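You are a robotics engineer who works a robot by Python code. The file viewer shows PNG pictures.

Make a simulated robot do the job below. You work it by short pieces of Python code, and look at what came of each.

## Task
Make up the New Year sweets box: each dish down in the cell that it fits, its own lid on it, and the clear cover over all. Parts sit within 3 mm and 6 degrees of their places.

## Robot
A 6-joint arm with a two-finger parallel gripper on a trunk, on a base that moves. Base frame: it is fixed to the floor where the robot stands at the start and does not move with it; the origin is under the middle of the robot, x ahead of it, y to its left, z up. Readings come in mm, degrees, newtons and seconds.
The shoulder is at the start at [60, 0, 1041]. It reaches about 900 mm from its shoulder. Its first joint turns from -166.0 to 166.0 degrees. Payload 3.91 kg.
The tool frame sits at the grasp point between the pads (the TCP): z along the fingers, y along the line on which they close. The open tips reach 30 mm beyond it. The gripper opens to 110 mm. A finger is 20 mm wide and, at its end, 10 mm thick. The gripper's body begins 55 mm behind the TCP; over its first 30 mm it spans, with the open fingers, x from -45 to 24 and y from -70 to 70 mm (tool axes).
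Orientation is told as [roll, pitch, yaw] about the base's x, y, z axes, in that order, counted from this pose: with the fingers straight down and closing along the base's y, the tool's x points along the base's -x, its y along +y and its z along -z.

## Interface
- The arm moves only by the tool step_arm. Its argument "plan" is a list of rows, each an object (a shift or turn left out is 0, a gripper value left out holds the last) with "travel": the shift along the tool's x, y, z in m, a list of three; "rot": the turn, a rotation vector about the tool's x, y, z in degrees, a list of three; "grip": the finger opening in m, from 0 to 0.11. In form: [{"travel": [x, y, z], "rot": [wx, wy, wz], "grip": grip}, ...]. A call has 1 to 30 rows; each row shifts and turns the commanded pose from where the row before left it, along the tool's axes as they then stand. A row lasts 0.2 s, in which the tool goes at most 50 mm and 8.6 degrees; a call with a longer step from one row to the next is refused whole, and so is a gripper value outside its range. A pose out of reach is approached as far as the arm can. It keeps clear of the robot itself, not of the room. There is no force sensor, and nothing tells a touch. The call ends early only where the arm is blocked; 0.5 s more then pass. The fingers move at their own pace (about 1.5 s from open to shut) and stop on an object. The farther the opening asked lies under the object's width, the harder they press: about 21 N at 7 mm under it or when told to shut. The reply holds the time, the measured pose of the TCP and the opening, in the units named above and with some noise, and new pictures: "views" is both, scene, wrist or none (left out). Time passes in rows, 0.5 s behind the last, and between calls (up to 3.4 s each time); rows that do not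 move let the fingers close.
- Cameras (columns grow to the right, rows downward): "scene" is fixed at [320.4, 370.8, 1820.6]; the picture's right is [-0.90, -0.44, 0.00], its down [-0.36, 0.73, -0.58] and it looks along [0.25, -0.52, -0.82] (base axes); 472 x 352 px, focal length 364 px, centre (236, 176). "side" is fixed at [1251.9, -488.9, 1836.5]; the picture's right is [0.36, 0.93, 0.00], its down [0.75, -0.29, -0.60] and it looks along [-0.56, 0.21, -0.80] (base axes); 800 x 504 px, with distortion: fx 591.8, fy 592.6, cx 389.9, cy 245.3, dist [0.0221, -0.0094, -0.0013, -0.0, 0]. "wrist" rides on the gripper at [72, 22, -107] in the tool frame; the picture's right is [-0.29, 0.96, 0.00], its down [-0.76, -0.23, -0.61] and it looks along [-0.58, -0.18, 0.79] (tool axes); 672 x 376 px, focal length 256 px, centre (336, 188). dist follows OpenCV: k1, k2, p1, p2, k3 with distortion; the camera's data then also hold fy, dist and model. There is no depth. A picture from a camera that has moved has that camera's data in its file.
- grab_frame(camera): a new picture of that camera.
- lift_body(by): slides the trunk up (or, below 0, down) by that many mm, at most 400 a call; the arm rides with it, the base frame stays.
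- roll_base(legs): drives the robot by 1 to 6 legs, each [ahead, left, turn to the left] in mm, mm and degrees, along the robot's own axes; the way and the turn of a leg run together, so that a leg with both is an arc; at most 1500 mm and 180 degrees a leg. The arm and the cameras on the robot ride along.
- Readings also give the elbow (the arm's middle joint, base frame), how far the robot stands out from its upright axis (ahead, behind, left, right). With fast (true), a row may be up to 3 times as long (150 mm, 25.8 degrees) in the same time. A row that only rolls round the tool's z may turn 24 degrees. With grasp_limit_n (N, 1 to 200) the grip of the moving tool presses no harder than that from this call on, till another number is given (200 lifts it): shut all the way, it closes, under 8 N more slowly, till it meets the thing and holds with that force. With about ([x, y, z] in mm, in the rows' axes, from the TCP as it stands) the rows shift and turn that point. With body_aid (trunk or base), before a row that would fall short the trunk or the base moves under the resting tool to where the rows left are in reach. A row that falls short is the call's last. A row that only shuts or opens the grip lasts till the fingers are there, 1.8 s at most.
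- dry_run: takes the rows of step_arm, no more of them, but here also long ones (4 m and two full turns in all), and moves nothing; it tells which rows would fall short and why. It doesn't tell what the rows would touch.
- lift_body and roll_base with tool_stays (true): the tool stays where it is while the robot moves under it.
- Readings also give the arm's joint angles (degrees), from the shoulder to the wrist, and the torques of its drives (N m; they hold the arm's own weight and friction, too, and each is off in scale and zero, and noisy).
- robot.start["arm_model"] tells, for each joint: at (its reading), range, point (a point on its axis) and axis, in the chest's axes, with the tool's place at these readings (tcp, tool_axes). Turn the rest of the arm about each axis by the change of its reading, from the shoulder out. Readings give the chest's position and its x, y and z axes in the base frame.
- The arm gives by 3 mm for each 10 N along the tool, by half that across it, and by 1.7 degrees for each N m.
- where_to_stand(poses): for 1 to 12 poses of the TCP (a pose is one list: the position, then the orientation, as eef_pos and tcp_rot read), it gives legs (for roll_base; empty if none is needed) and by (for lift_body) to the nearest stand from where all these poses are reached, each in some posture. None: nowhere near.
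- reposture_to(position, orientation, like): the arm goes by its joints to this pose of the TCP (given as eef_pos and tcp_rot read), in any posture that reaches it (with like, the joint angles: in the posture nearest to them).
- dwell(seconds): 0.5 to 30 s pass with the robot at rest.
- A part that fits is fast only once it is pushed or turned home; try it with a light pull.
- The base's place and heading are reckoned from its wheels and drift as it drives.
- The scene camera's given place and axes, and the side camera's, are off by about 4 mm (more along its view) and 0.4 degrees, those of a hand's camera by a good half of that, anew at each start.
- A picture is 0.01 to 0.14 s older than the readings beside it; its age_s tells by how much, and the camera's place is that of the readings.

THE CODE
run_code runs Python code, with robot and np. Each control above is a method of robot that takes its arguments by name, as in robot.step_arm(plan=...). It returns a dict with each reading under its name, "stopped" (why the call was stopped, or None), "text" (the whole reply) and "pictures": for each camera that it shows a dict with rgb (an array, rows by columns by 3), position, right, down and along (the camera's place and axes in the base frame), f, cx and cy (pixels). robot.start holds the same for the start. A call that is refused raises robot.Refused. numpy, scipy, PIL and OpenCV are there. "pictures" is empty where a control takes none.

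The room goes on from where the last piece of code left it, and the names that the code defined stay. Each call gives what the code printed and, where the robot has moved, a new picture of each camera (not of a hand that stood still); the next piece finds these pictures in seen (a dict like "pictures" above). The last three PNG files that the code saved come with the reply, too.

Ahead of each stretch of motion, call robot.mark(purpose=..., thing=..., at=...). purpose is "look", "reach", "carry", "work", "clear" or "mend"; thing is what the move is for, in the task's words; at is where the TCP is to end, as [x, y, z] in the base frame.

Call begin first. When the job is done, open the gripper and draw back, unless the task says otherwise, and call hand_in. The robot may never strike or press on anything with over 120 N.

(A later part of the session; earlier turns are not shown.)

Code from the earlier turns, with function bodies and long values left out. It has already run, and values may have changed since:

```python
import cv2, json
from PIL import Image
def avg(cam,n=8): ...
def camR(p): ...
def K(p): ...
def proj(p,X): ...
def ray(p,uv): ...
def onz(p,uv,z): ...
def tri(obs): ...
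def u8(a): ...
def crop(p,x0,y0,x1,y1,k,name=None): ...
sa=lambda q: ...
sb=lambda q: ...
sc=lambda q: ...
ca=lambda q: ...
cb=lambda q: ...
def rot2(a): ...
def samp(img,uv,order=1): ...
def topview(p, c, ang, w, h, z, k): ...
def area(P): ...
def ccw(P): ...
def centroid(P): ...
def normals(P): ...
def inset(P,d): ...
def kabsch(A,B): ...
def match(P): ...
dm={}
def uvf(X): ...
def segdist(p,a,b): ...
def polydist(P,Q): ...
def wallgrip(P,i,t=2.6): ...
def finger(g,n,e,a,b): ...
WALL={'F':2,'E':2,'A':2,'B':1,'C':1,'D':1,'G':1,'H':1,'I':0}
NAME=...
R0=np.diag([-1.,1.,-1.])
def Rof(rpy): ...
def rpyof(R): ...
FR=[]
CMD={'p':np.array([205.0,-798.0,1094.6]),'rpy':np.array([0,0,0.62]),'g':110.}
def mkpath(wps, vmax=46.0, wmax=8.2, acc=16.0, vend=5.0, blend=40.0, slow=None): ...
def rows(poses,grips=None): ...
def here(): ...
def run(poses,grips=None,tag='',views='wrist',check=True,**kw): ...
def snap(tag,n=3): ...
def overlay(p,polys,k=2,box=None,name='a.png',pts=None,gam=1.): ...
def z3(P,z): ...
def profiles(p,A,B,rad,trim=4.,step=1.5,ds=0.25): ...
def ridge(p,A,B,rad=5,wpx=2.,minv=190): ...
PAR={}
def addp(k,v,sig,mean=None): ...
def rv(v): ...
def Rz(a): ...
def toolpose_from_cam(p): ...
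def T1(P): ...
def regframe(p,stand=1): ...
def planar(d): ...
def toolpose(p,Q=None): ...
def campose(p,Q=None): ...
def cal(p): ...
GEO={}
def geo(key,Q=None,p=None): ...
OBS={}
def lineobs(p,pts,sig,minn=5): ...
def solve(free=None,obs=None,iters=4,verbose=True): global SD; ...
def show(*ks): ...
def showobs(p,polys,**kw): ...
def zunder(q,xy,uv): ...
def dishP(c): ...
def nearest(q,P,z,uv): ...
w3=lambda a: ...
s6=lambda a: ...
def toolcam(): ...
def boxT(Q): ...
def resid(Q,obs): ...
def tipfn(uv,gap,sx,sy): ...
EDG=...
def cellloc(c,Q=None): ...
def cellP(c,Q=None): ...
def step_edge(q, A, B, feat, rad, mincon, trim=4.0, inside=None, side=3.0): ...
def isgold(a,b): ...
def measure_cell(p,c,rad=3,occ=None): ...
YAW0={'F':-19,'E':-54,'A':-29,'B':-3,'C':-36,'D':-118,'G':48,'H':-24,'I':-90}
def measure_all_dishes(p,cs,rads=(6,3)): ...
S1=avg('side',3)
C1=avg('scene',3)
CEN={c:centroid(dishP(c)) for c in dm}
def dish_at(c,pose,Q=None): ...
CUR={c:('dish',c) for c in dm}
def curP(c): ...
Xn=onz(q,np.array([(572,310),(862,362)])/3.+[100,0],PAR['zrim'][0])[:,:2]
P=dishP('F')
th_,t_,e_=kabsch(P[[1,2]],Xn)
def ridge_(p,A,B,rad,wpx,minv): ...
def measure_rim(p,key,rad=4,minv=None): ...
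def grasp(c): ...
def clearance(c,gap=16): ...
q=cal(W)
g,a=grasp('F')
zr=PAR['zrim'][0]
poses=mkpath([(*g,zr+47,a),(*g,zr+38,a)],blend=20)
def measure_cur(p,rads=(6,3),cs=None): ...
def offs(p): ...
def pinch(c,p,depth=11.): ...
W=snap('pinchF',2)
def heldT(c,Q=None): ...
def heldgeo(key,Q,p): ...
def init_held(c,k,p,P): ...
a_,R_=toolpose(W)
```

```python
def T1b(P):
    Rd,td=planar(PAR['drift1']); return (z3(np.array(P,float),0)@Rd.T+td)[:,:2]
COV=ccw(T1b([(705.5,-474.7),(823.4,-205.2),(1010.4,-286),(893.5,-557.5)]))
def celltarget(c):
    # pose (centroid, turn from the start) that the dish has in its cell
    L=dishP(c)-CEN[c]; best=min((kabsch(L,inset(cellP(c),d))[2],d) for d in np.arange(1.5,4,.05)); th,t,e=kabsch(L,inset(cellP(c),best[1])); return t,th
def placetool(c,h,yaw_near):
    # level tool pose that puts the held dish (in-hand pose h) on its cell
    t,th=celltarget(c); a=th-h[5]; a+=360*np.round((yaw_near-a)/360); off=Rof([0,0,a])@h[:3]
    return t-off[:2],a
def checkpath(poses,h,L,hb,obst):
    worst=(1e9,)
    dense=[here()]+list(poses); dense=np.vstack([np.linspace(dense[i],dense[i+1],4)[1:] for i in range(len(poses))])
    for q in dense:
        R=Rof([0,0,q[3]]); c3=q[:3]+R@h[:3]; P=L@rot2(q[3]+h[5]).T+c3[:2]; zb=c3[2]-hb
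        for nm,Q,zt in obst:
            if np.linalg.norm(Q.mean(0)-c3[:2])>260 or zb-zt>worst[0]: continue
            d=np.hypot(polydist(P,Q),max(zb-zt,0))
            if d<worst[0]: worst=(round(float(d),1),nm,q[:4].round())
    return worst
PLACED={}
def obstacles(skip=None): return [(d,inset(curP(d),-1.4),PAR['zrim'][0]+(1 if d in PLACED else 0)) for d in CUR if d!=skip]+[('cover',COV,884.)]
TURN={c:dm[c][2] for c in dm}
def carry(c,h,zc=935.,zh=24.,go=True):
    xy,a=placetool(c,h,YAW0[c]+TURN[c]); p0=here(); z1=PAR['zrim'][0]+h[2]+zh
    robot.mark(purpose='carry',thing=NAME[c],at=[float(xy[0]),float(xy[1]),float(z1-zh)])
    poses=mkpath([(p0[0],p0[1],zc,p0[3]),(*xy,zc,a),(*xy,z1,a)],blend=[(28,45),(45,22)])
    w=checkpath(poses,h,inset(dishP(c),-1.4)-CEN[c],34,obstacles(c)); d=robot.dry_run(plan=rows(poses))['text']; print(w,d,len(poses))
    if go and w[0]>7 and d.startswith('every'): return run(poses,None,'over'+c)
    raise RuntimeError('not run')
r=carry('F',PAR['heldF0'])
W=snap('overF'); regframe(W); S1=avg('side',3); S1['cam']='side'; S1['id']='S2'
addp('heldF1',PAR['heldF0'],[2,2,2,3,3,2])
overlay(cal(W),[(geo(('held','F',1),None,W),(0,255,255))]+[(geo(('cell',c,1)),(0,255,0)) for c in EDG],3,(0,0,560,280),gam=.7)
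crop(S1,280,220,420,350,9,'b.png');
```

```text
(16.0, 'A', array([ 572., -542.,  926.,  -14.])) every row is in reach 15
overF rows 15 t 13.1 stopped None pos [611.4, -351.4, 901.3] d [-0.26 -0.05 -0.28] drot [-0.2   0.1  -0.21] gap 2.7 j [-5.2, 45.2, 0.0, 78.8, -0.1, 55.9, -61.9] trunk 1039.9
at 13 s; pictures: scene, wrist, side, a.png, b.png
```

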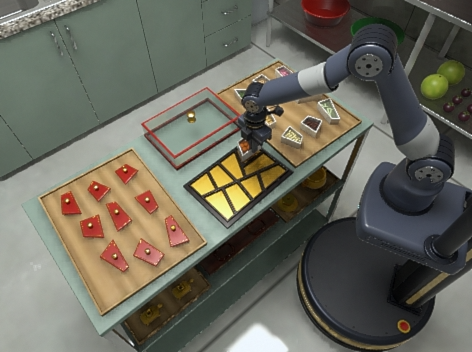

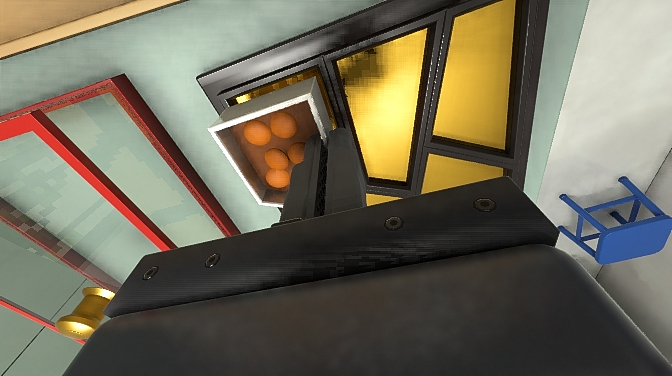

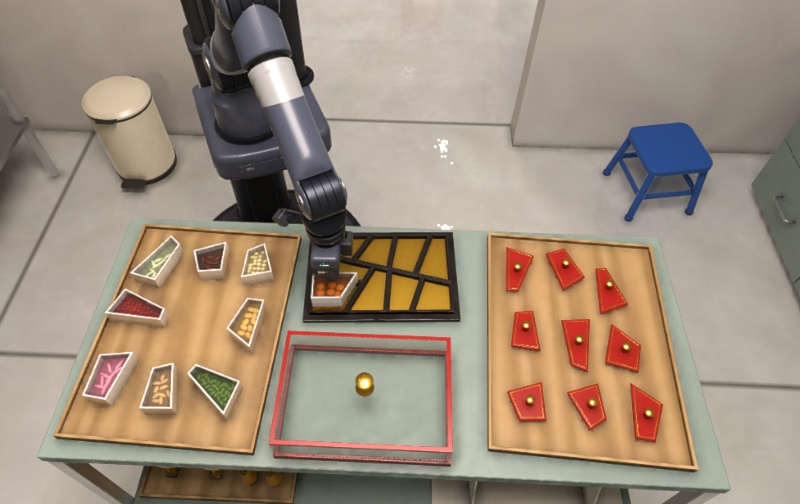

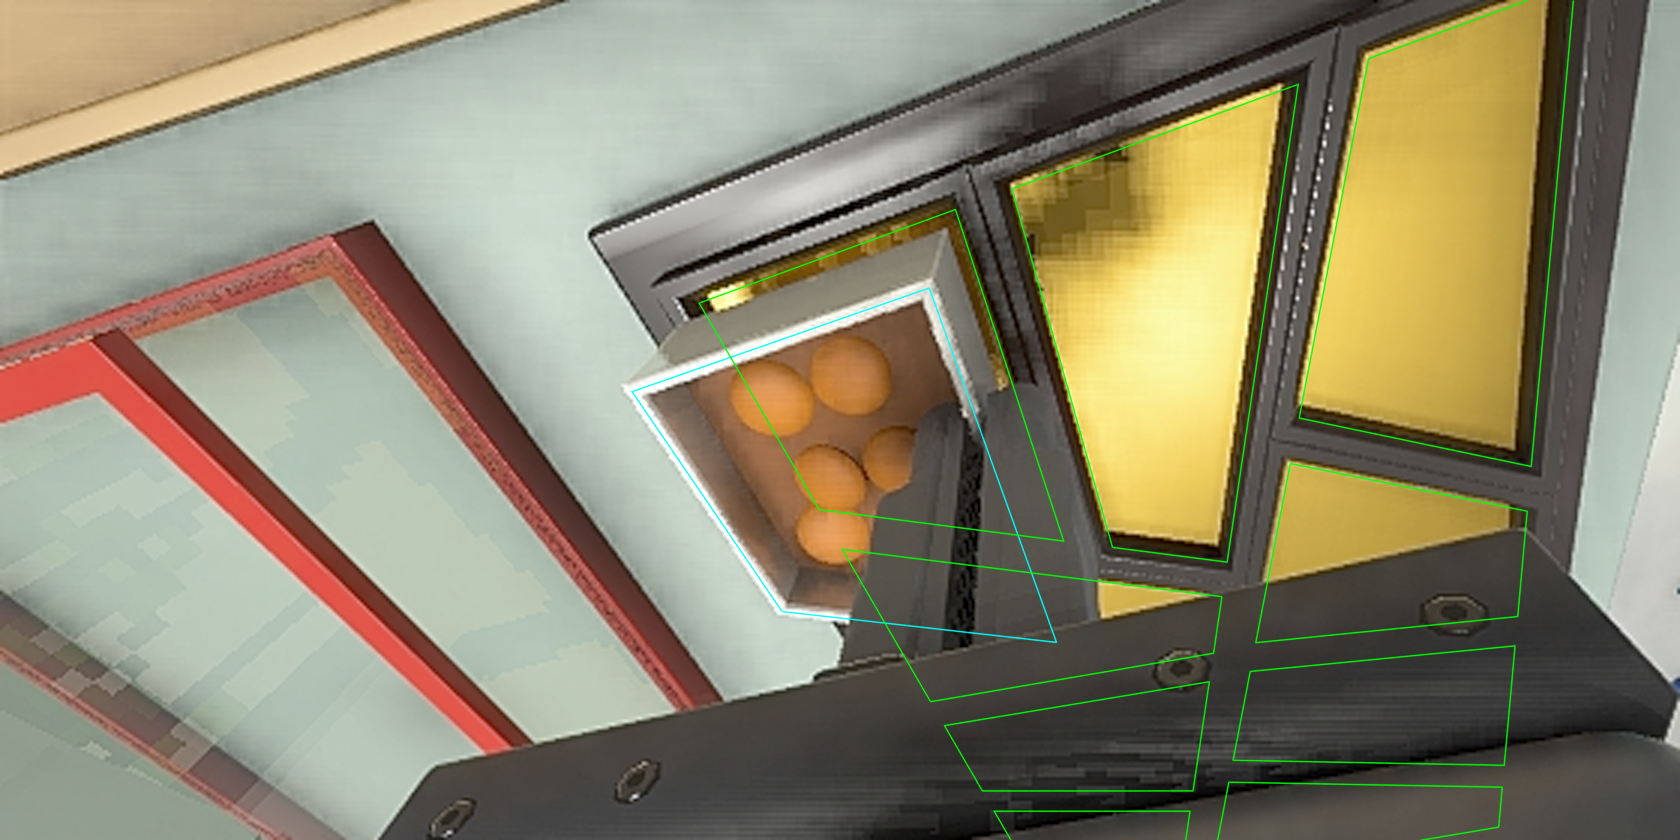

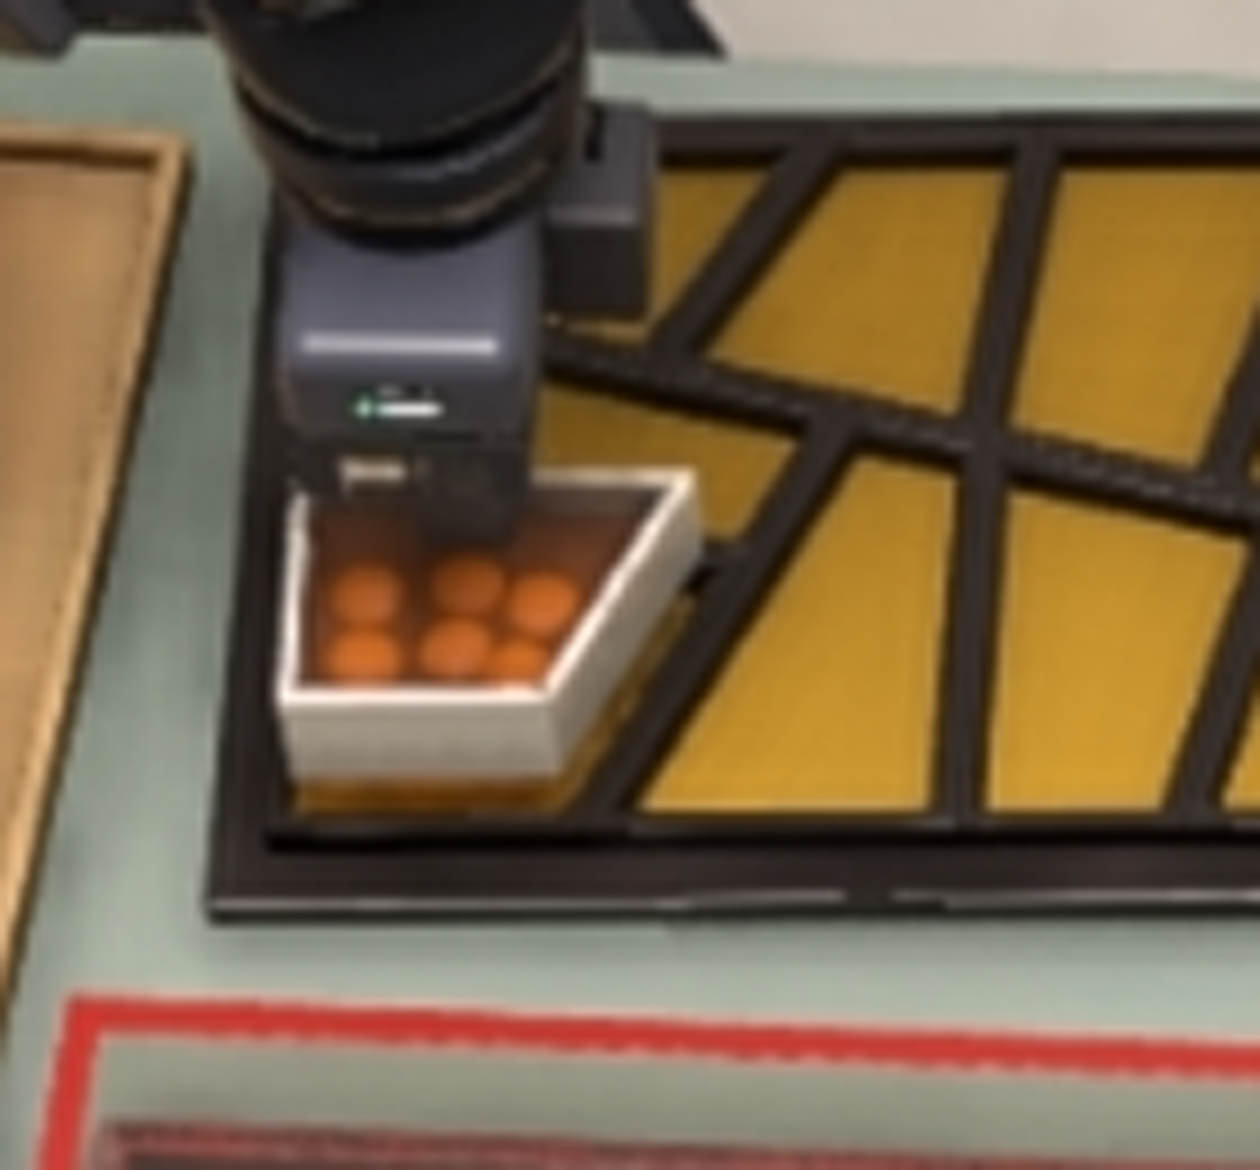

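```python
def hullmask(q,X,m,grow=3):
    X=np.array(X); ok=((X-q['position'])@q['along'])>15
    if ok.sum()<3: return
    uv=np.clip(proj(q,X[ok]),-3000,3000); H=cv2.convexHull(np.round(uv).astype(np.int32)); cv2.fillPoly(m,[H],1); cv2.polylines(m,[H],True,1,2*grow+1)
def prism(G,h,up=np.array([0,0,1.])):
    P=inset(G[:,:2],-1.4); T=np.c_[P,G[:,2]]; return np.vstack([T,T-up*h])
def fingermask(p,m):
    q=cal(p); a,R=toolpose(p); g=p['gap']/2
    for s_ in (1,-1):
        for (z0,z1,t_) in [(10,30.5,11.5),(-55,12,17)]:
            X=np.array([[x,s_*y,z] for x in(-10.5,10.5) for y in (g,g+t_) for z in (z0,z1)]); hullmask(q,X@R.T+a,m,1)
def occl(p,held=None):
    q=cal(p); m=np.zeros(p['rgb'].shape[:2],np.uint8)
    if p['cam']=='wrist': fingermask(p,m)
    if held: hullmask(q,prism(geo(held,None,p),31),m)
    for c in PLACED: hullmask(q,prism(geo(CUR[c]),31),m)
    return m
def wallcon(c,k):
    def fn(Q):
        h=Q['held%s%d'%(c,k)]; L=z3(Q['dish'+c].reshape(4,2)-CEN[c],0.); G=L@(R0@rv([h[3],h[4],0])@Rz(h[5])).T+h[:3]; i=WALL[c]
        A,B=G[i],G[(i+1)%4]; f=lambda x:A[1]+(B[1]-A[1])*(x-A[0])/(B[0]-A[0])
        return np.array([f(0)/.3,(f(20)-f(-20))/.25])
    OBS[('con',('wall',c,k),0)]={'fn':fn}
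wallcon('F',0); wallcon('F',1)
def fit_over(p,c,k=1,rads=(6,3,2)):
    for rad in rads:
        a=measure_rim(p,('held',c,k),max(rad,3),120); m=occl(p,('held',c,k))
        b={d:measure_cell(p,d,rad,m) for d in EDG if d not in PLACED}; b2={d:measure_rim(p,CUR[d],rad) for d in PLACED}
        solve(verbose=rad==rads[-1])
    print(a,{d:v for d,v in b.items() if v},{d:v for d,v in b2.items() if v})
    show('held%s%d'%(c,k),'box',p['id'])
fit_over(W,'F')
show('he','zrim','boxdim','boxz','gbwrist','gbside','gbscene'); print(offs(W))
xy,a=placetool('F',PAR['heldF1'],68); print('target',xy,a,'now',toolpose(W)[0],rpyof(toolpose(W)[1]))
showobs(W,[(geo(('held','F',1),None,W),(0,255,255))]+[(geo(('cell',c,1)),(0,255,0)) for c in 'EFAB']+[(geo(('cell',c,0)),(255,0,0)) for c in 'EFAB'],k=5,box=(190,0,550,220),gam=.7)
im=crop(W,300,0,480,130,9); Image.fromarray(u8(255*(im/255.)**.5)).save('b.png')
G=geo(('held','F',1),None,W); Go=np.c_[inset(G[:,:2],-1.35),G[:,2]]
overlay(cal(S1),[(Go,(0,255,255)),(Go-[0,0,30],(255,0,255))],14,(300,260,370,320),'c.png');
```

```text
n 448 rms 0.29 out 0
[(0, 51), (1, 12), (2, 21), (3, 60)] {'A': [(0, 1, 66), (1, 0, 41), (2, 0, 91), (3, 1, 20)], 'B': [(0, 1, 17), (3, 1, 42)], 'E': [(0, 0, 34), (1, 0, 15), (2, 0, 92), (3, 1, 39)], 'F': [(3, 1, 17)]} {}
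  heldF1 [ -0.68 -25.59  19.4    0.3   -0.11  18.86] +- [0.45 0.41 0.94 0.95 0.5  0.32]
  box [ 616.35 -249.69  -20.42] +- [0.72 0.7  0.13]
  f4 [-0.05  0.38  0.15  0.02  0.01  0.02] +- [0.49 0.5  0.45 0.1  0.1  0.07]
  he [ 3.17  0.83  1.04 -0.13 -0.11 -0.2 ] +- [0.3  0.44 0.79 0.09 0.1  0.1 ]
  zrim [858.23] +- [0.94]
  boxdim [ 89.35 134.59   6.04] +- [0.33 0.38 0.19]
  boxz [829.08 836.03] +- [1.04 1.01]
  gbwrist [0.13] +- [0.25]
  gbside [-0.02] +- [0.09]
  gbscene [-0.21] +- [0.07]
[0.3  0.48 1.57 0.18]
target [ 611.65 -352.05] 67.77973512566204 now [ 611.35 -351.83  900.01] [-0.06  0.11 67.73]
at 13 s; pictures: a.png, b.png, c.png
```

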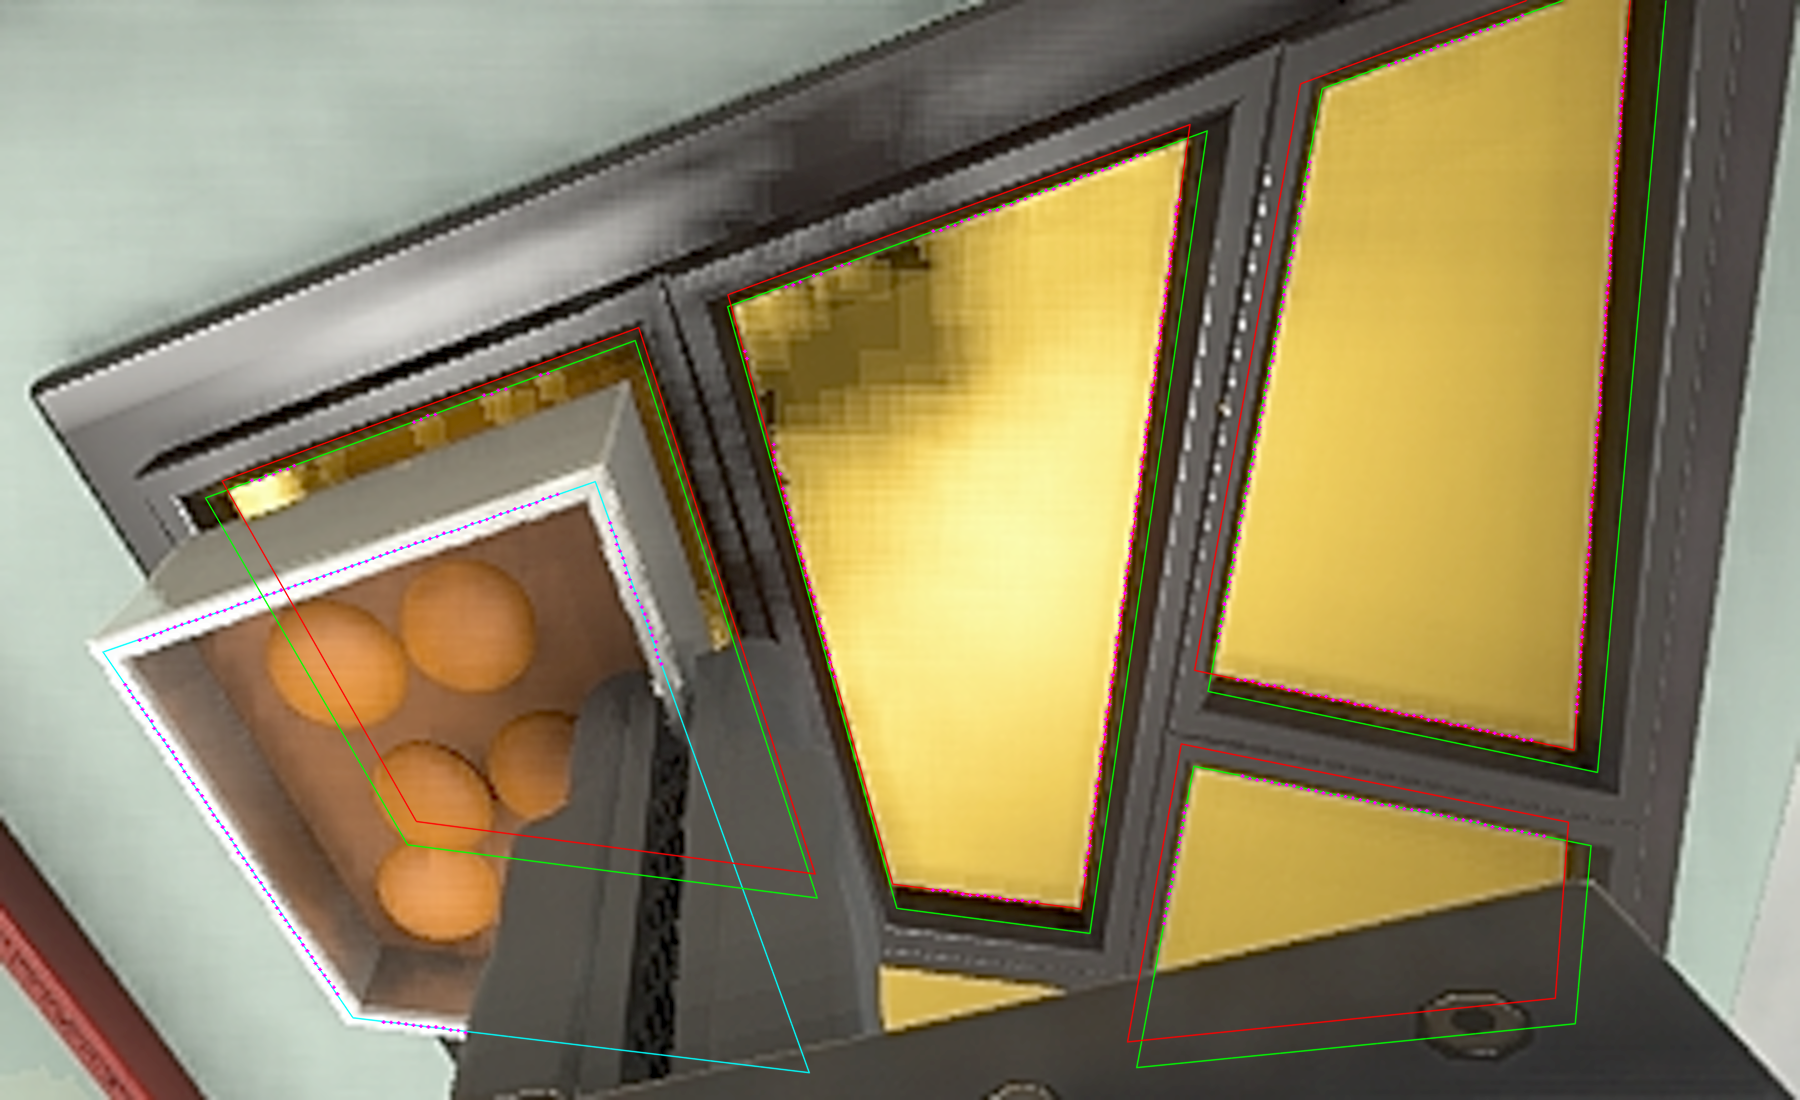

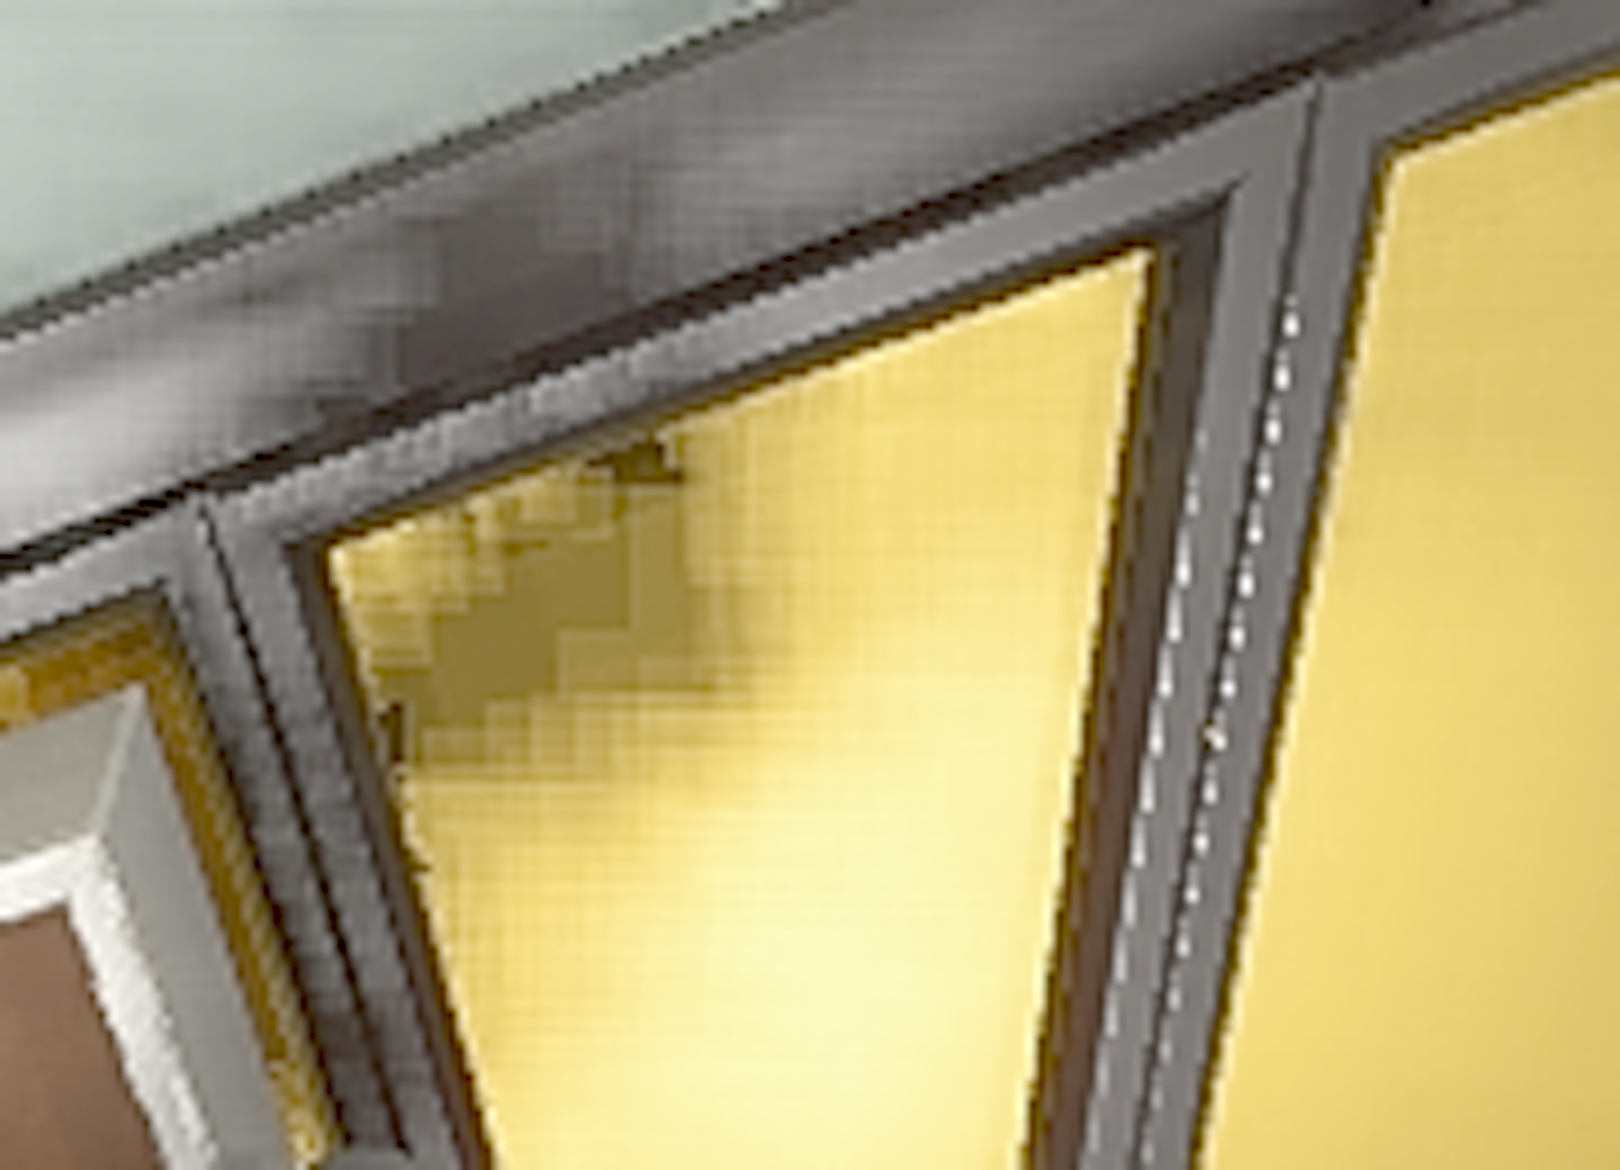

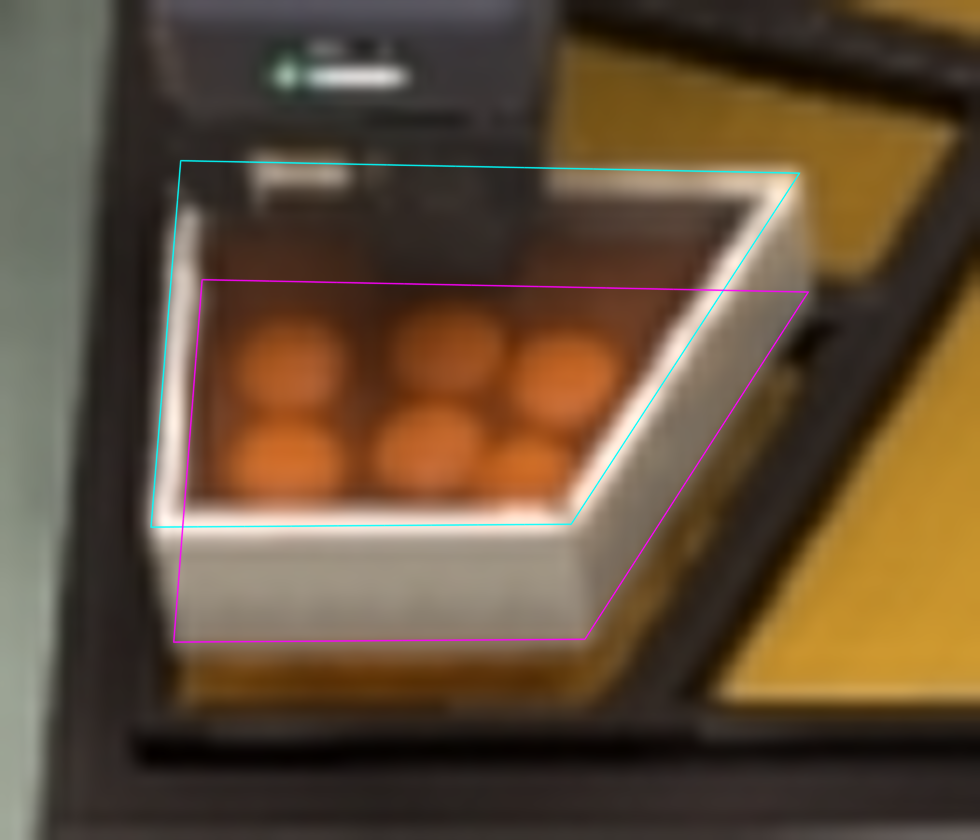

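```python
q=cal(W); G=geo(('held','F',1),None,W); Po=inset(G[:,:2],-1.35); print(G[:,2])
for top,bot in [((600,465),(627,381)),((88,645),(188,537))]:
    f=lambda a:np.array(a)/5.+[190,0]; print(zunder(q,nearest(q,Po,G[:,2].mean(),f(top)),f(bot)))
# tray floor: inner foot line of the tray's rim, seen in frames 0..3
q1=cal(FR[1]); A0=onz(q1,np.array([(1337,10),(1202,520)])/3.+[100,0],824)
print(A0)
addp('trayl',[A0[0,1],A0[1,1],824.],[10,10,10])
GEO['trayl']=lambda key,Q,p: np.array([[[A0[0,0]-60,Q['trayl'][0]+(A0[0,1]-A0[1,1])/(A0[1,0]-A0[0,0])*60,Q['trayl'][2]],[A0[1,0],Q['trayl'][1],Q['trayl'][2]]]])[:,::-1]
for rad in (4,2):
    for p in FR[:4]:
        A,B=geo(('trayl',))[0]; pts=step_edge(cal(p),A,B,lambda V:V.mean(-1),rad,20,side=2.); o=lineobs(p,pts,.4)
        if o: o['p']=p; OBS[(p['id'],('trayl',),0)]=o; print(len(o['pts']),end=' ')
    solve()
show('trayl','zrim','boxz')
ims=[overlay(cal(p),[(geo(('trayl',))[0],(0,255,255))],4,(460,0,620,200),None) for p in FR[:3]]; Image.fromarray(np.hstack(ims)).save('a.png')
crop(FR[3],0,60,250,280,6,'b.png');
```

```text
[880.52 880.52 880.75 880.76]
(np.float64(850.2), np.float64(0.31))
(np.float64(848.6), np.float64(0.15))
[[ 619.6  -459.01  824.  ]
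 [ 732.07 -512.77  824.  ]]
64 113 115 115 n 456 rms 0.28 out 0
72 114 116 115 n 456 rms 0.28 out 0
  trayl [-458.91 -513.44  824.36] +- [0.91 1.07 1.5 ]
  zrim [858.23] +- [0.93]
  boxz [829.08 836.04] +- [1.04 1.  ]
at 13 s; pictures: a.png, b.png
```

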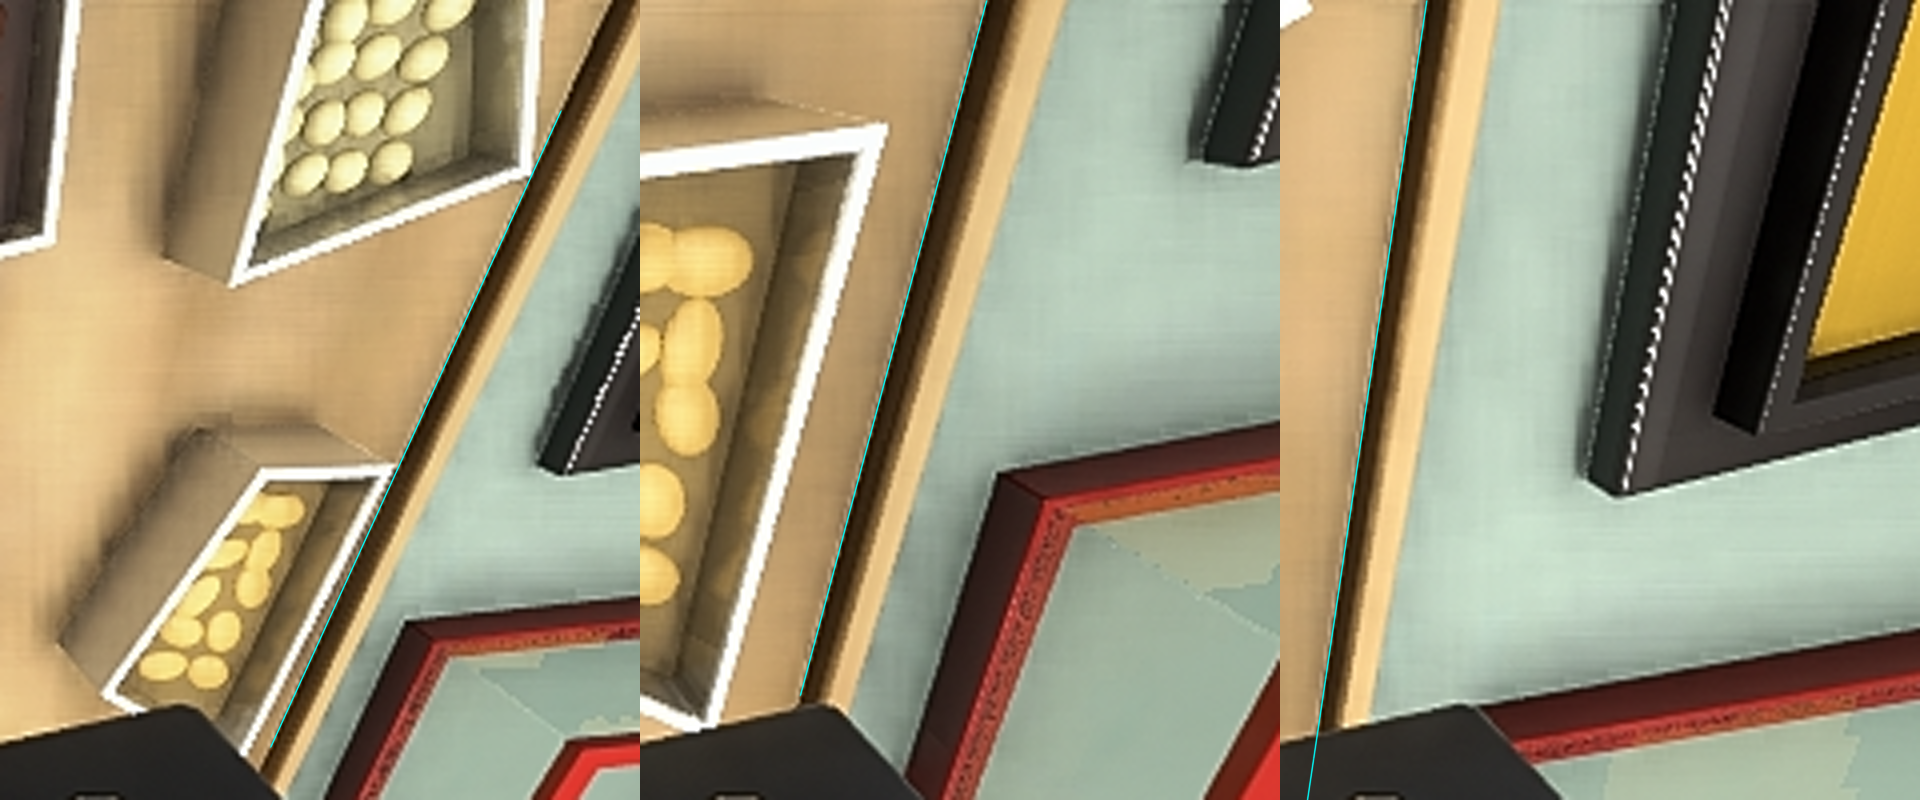

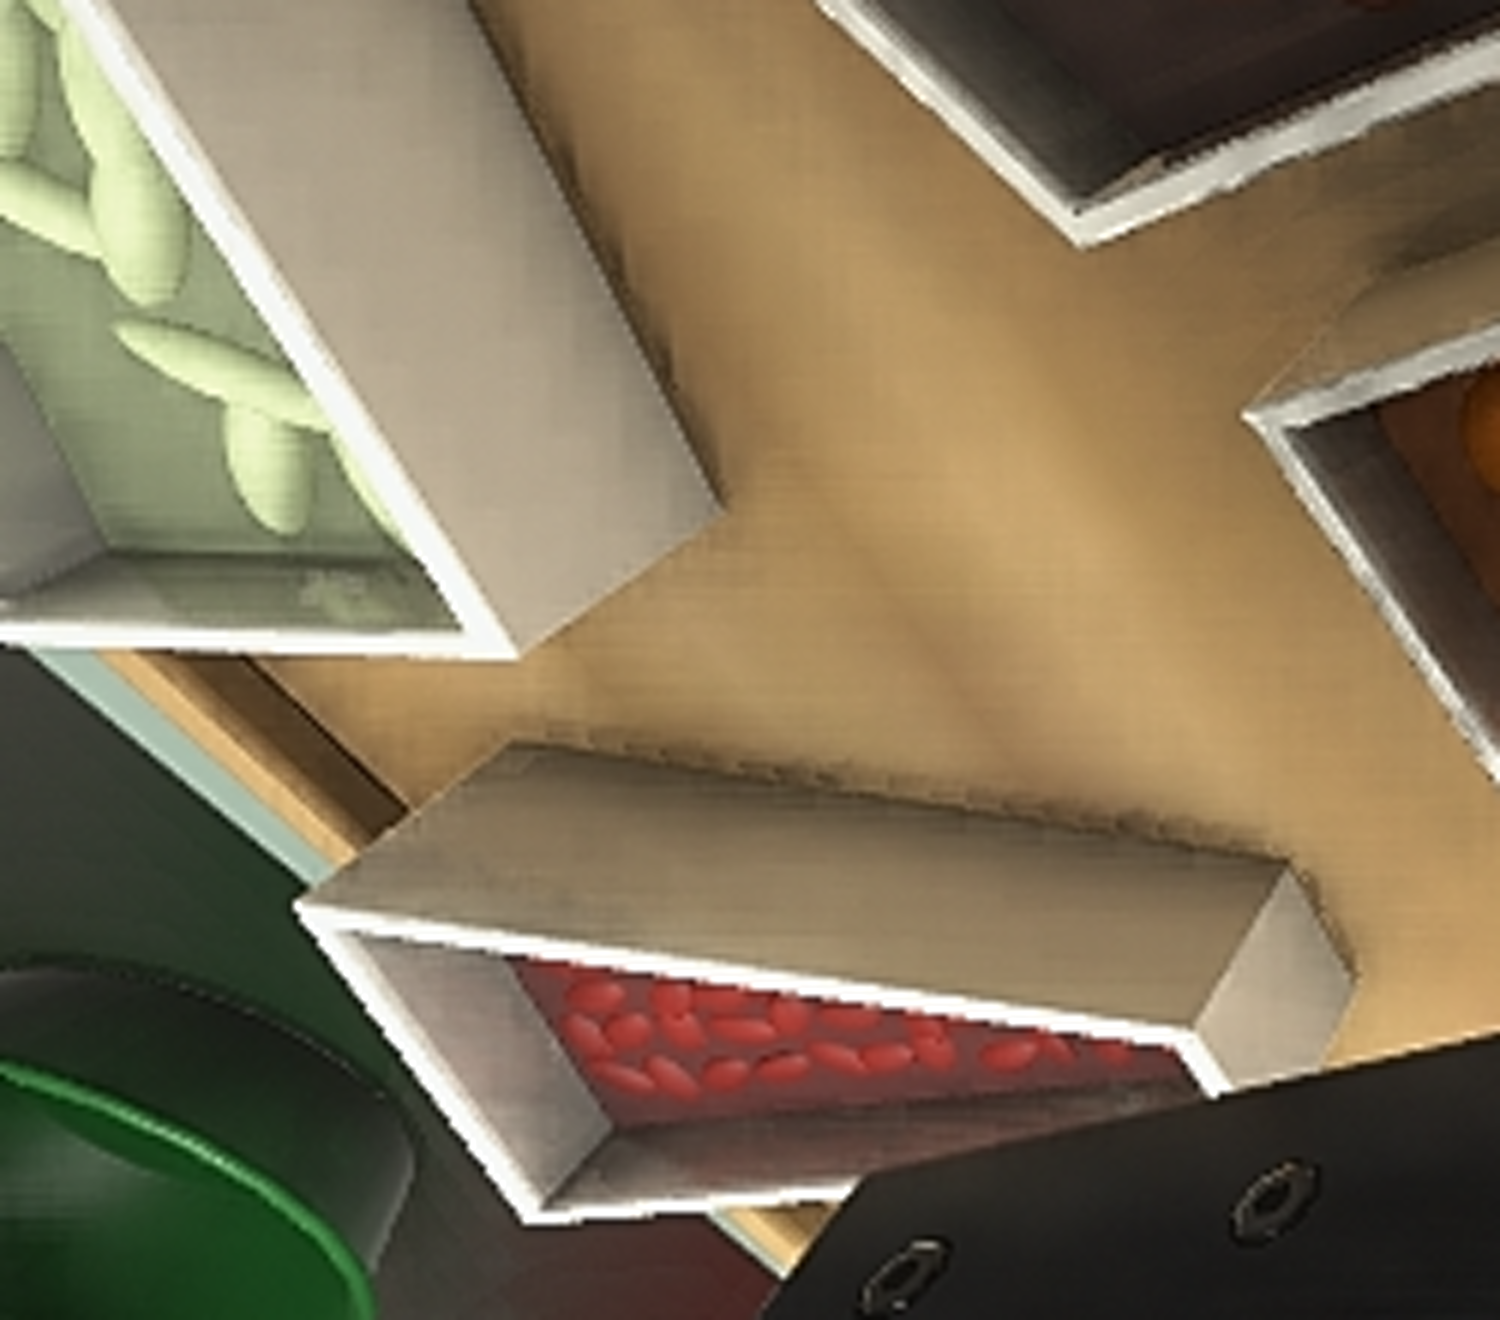

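```python
ZPUT=862.
def lower_poses(c,p,k=1):
    h=PAR['held%s%d'%(c,k)]; xy,a=placetool(c,h,p['cmd'][3]); d=offs(p); tgt=np.r_[xy,ZPUT+h[2],a]+d; p0=here()
    print('correction',(tgt-p0[:4]).round(2))
    mid=tgt.copy(); mid[2]=p0[2]-6
    return mkpath([mid,tgt],blend=3,acc=6,vend=2.5,vmax=46,slow=[(-12,5)])
poses=lower_poses('F',W); n=len(poses)
r=run(poses+[poses[-1],poses[-1]],[None]*(n+1)+[11],'putF')
W=snap('putF',2); regframe(W)
addp('zput',862.,3)
GEO['put']=lambda key,Q,p: z3(dish_at(key[1],Q['put'+key[1]],Q),Q['zput'][0])
def placed(c):
    t,th=celltarget(c); addp('put'+c,[*t,th],[2,2,2]); CUR[c]=('put',c); PLACED[c]=1
def fit_box(p,rads=(4,2)):
    for rad in rads:
        m=occl(p); b={d:measure_cell(p,d,rad,m) for d in EDG if d not in PLACED}; b2={d:measure_rim(p,CUR[d],max(rad,3),120) for d in PLACED}
        solve(verbose=rad==rads[-1])
    print({d:len(v) for d,v in b.items() if v},{d:v for d,v in b2.items() if v})
def puterr(c):
    t,th=celltarget(c); e=PAR['put'+c]-[*t,th]; return e.round(2)
placed('F'); fit_box(W); show('zput','zrim','boxz','putF'); print(puterr('F'),offs(W))
showobs(W,[(geo(CUR['F']),(0,255,255))]+[(geo(('cell',c,1)),(0,255,0)) for c in 'EFAB'],k=5,box=(190,0,550,220),gam=.7)
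```

```text
correction [  0.29  -0.23 -18.62   0.05]
putF rows 6 t 14.6 stopped None pos [611.1, -349.5, 882.0] d [-0.85  2.07 -0.96] drot [ 0.1  -0.1  -0.26] gap 11.6 j [-5.1, 47.1, 0.0, 79.0, 0.2, 54.0, -62.1] trunk 1039.9
n 478 rms 0.28 out 0
{'A': 4, 'B': 2, 'E': 2} {'F': [(0, 51), (2, 22), (3, 61)]}
  zput [863.2] +- [1.05]
  zrim [858.07] +- [0.88]
  boxz [828.94 835.88] +- [0.98 0.95]
  putF [ 635.79 -360.62   86.48] +- [0.55 0.51 0.37]
[-0.11  0.68 -0.16] [0.19 0.05 0.87 0.34]
at 15 s; pictures: scene, wrist, side, a.png
```

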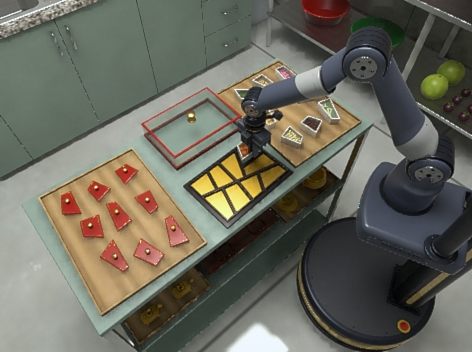

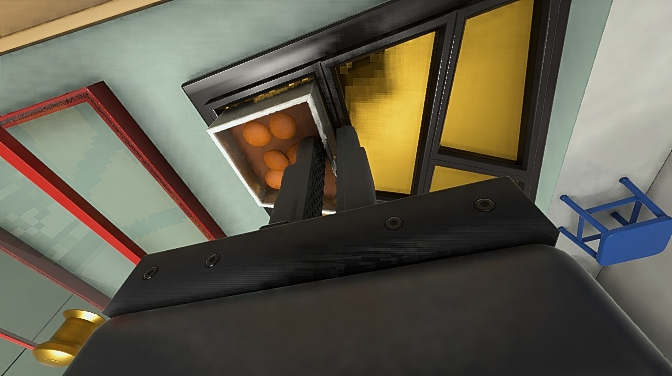

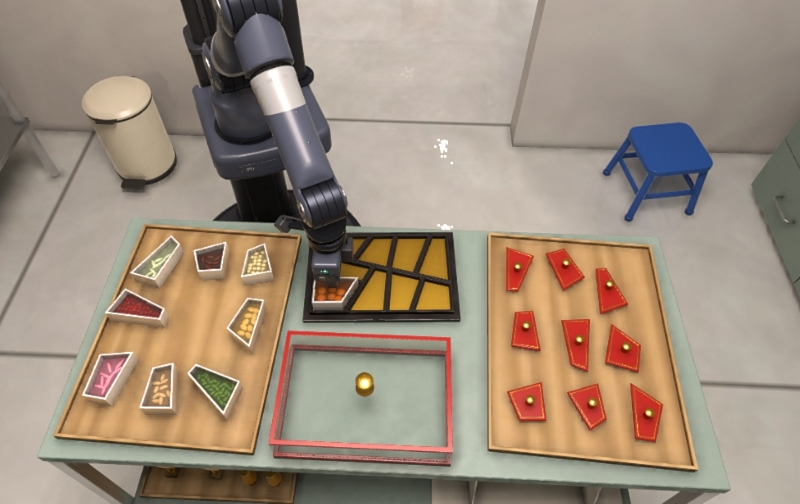

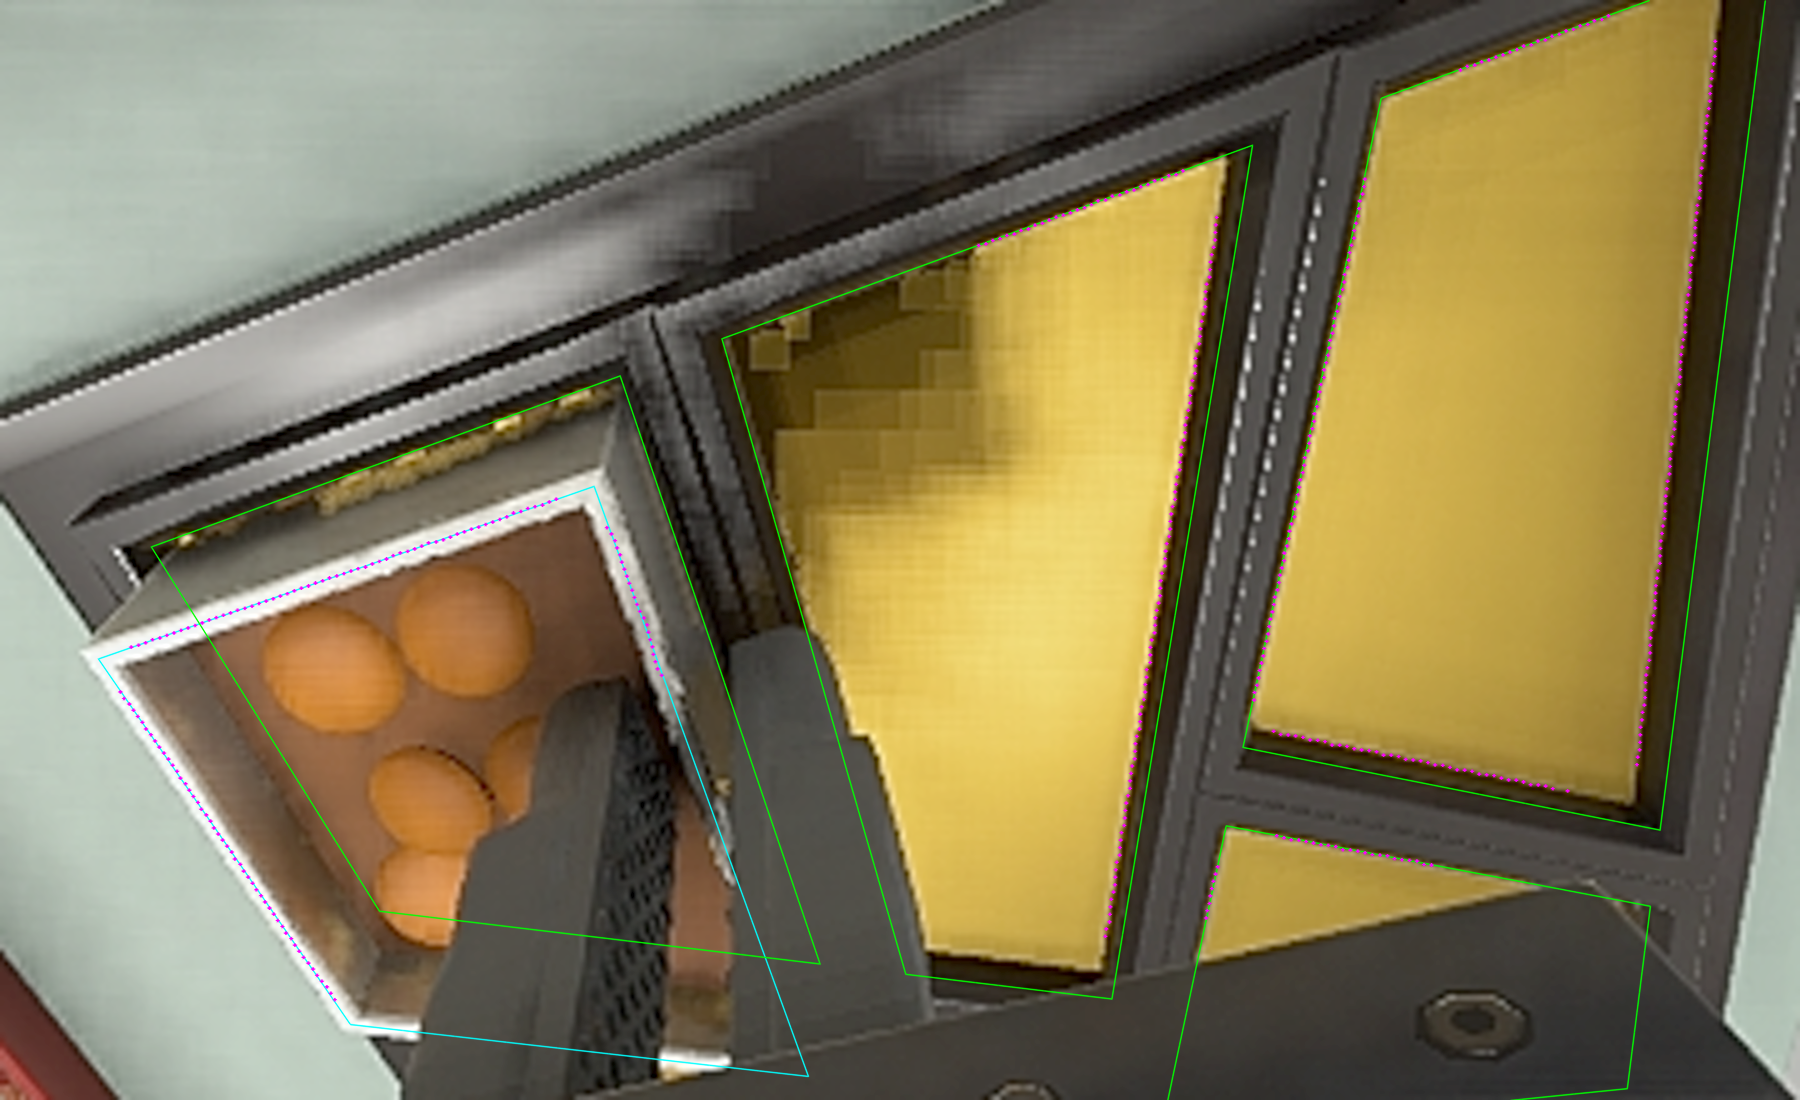

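```python
ZPUT=862.7
def meanoffs(n=6): return np.median([offs(p) for p in FR[-n:]],0)
def to_dish(c):
    g,a=grasp(c); zr=PAR['zrim'][0]; p0=here(); d=meanoffs(); g=g+d[:2]; a+=d[3]
    robot.mark(purpose='reach',thing=NAME[c],at=[float(g[0]),float(g[1]),float(zr+19)])
    poses=mkpath([(p0[0],p0[1],934,p0[3]),(*g,934,a),(*g,zr+41,a)],blend=[(32,50),(50,28)])
    t_=robot.dry_run(plan=rows(poses))['text']; print(t_,'clearance',clearance(c))
    assert t_.startswith('every')
    run(poses,[None]*3+[16]+[None]*(len(poses)-4),'hover'+c)
    W=snap('hover'+c,2); regframe(W)
    out={}
    for rad in (5,3):
        out={d:measure_rim(W,CUR[d],rad,120) for d in CUR}; solve(verbose=rad==3)
    print({d:v for d,v in out.items() if v})
    sub={k:o for k,o in OBS.items() if k[0]==W['id'] and k[1]==CUR[c]}; e=resid(PAR,sub)
    a_,R_=toolpose(W); G=(geo(CUR[c])-a_)@R_; print('res',e.round(1),'wall in tool',G[WALL[c]],G[(WALL[c]+1)%4],'offs',offs(W))
    showobs(W,[(geo(CUR[d]),(0,255,255)) for d in CUR],k=2,box=(0,0,672,280))
    return W,len(sub)>=3 and np.abs(e).max()<3
W,ok=to_dish('E'); print(ok)
```

```text
every row is in reach clearance (77.7, 'D')
hoverE rows 19 t 18.8 stopped None pos [425.9, -677.2, 897.9] d [-0.6   0.21 -1.17] drot [-0.2   0.1  -0.03] gap 15.5 j [42.0, 35.9, 0.0, 96.7, -0.2, 47.5, 12.2] trunk 1039.5
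n 498 rms 0.28 out 0
{'E': [(0, 91), (1, 28), (2, 63), (3, 26)], 'I': [(1, 46), (2, 29)], 'H': [(0, 23), (1, 19), (2, 38), (3, 29)]}
res [-0.5 -0.2  0.1 -0.  -0.1  0.   0.3 -0.2] wall in tool [57.29  1.15 39.1 ] [-50.86   0.85  38.89] offs [0.86 0.97 1.99 0.12]
True
at 19 s; pictures: scene, wrist, side, a.png
```

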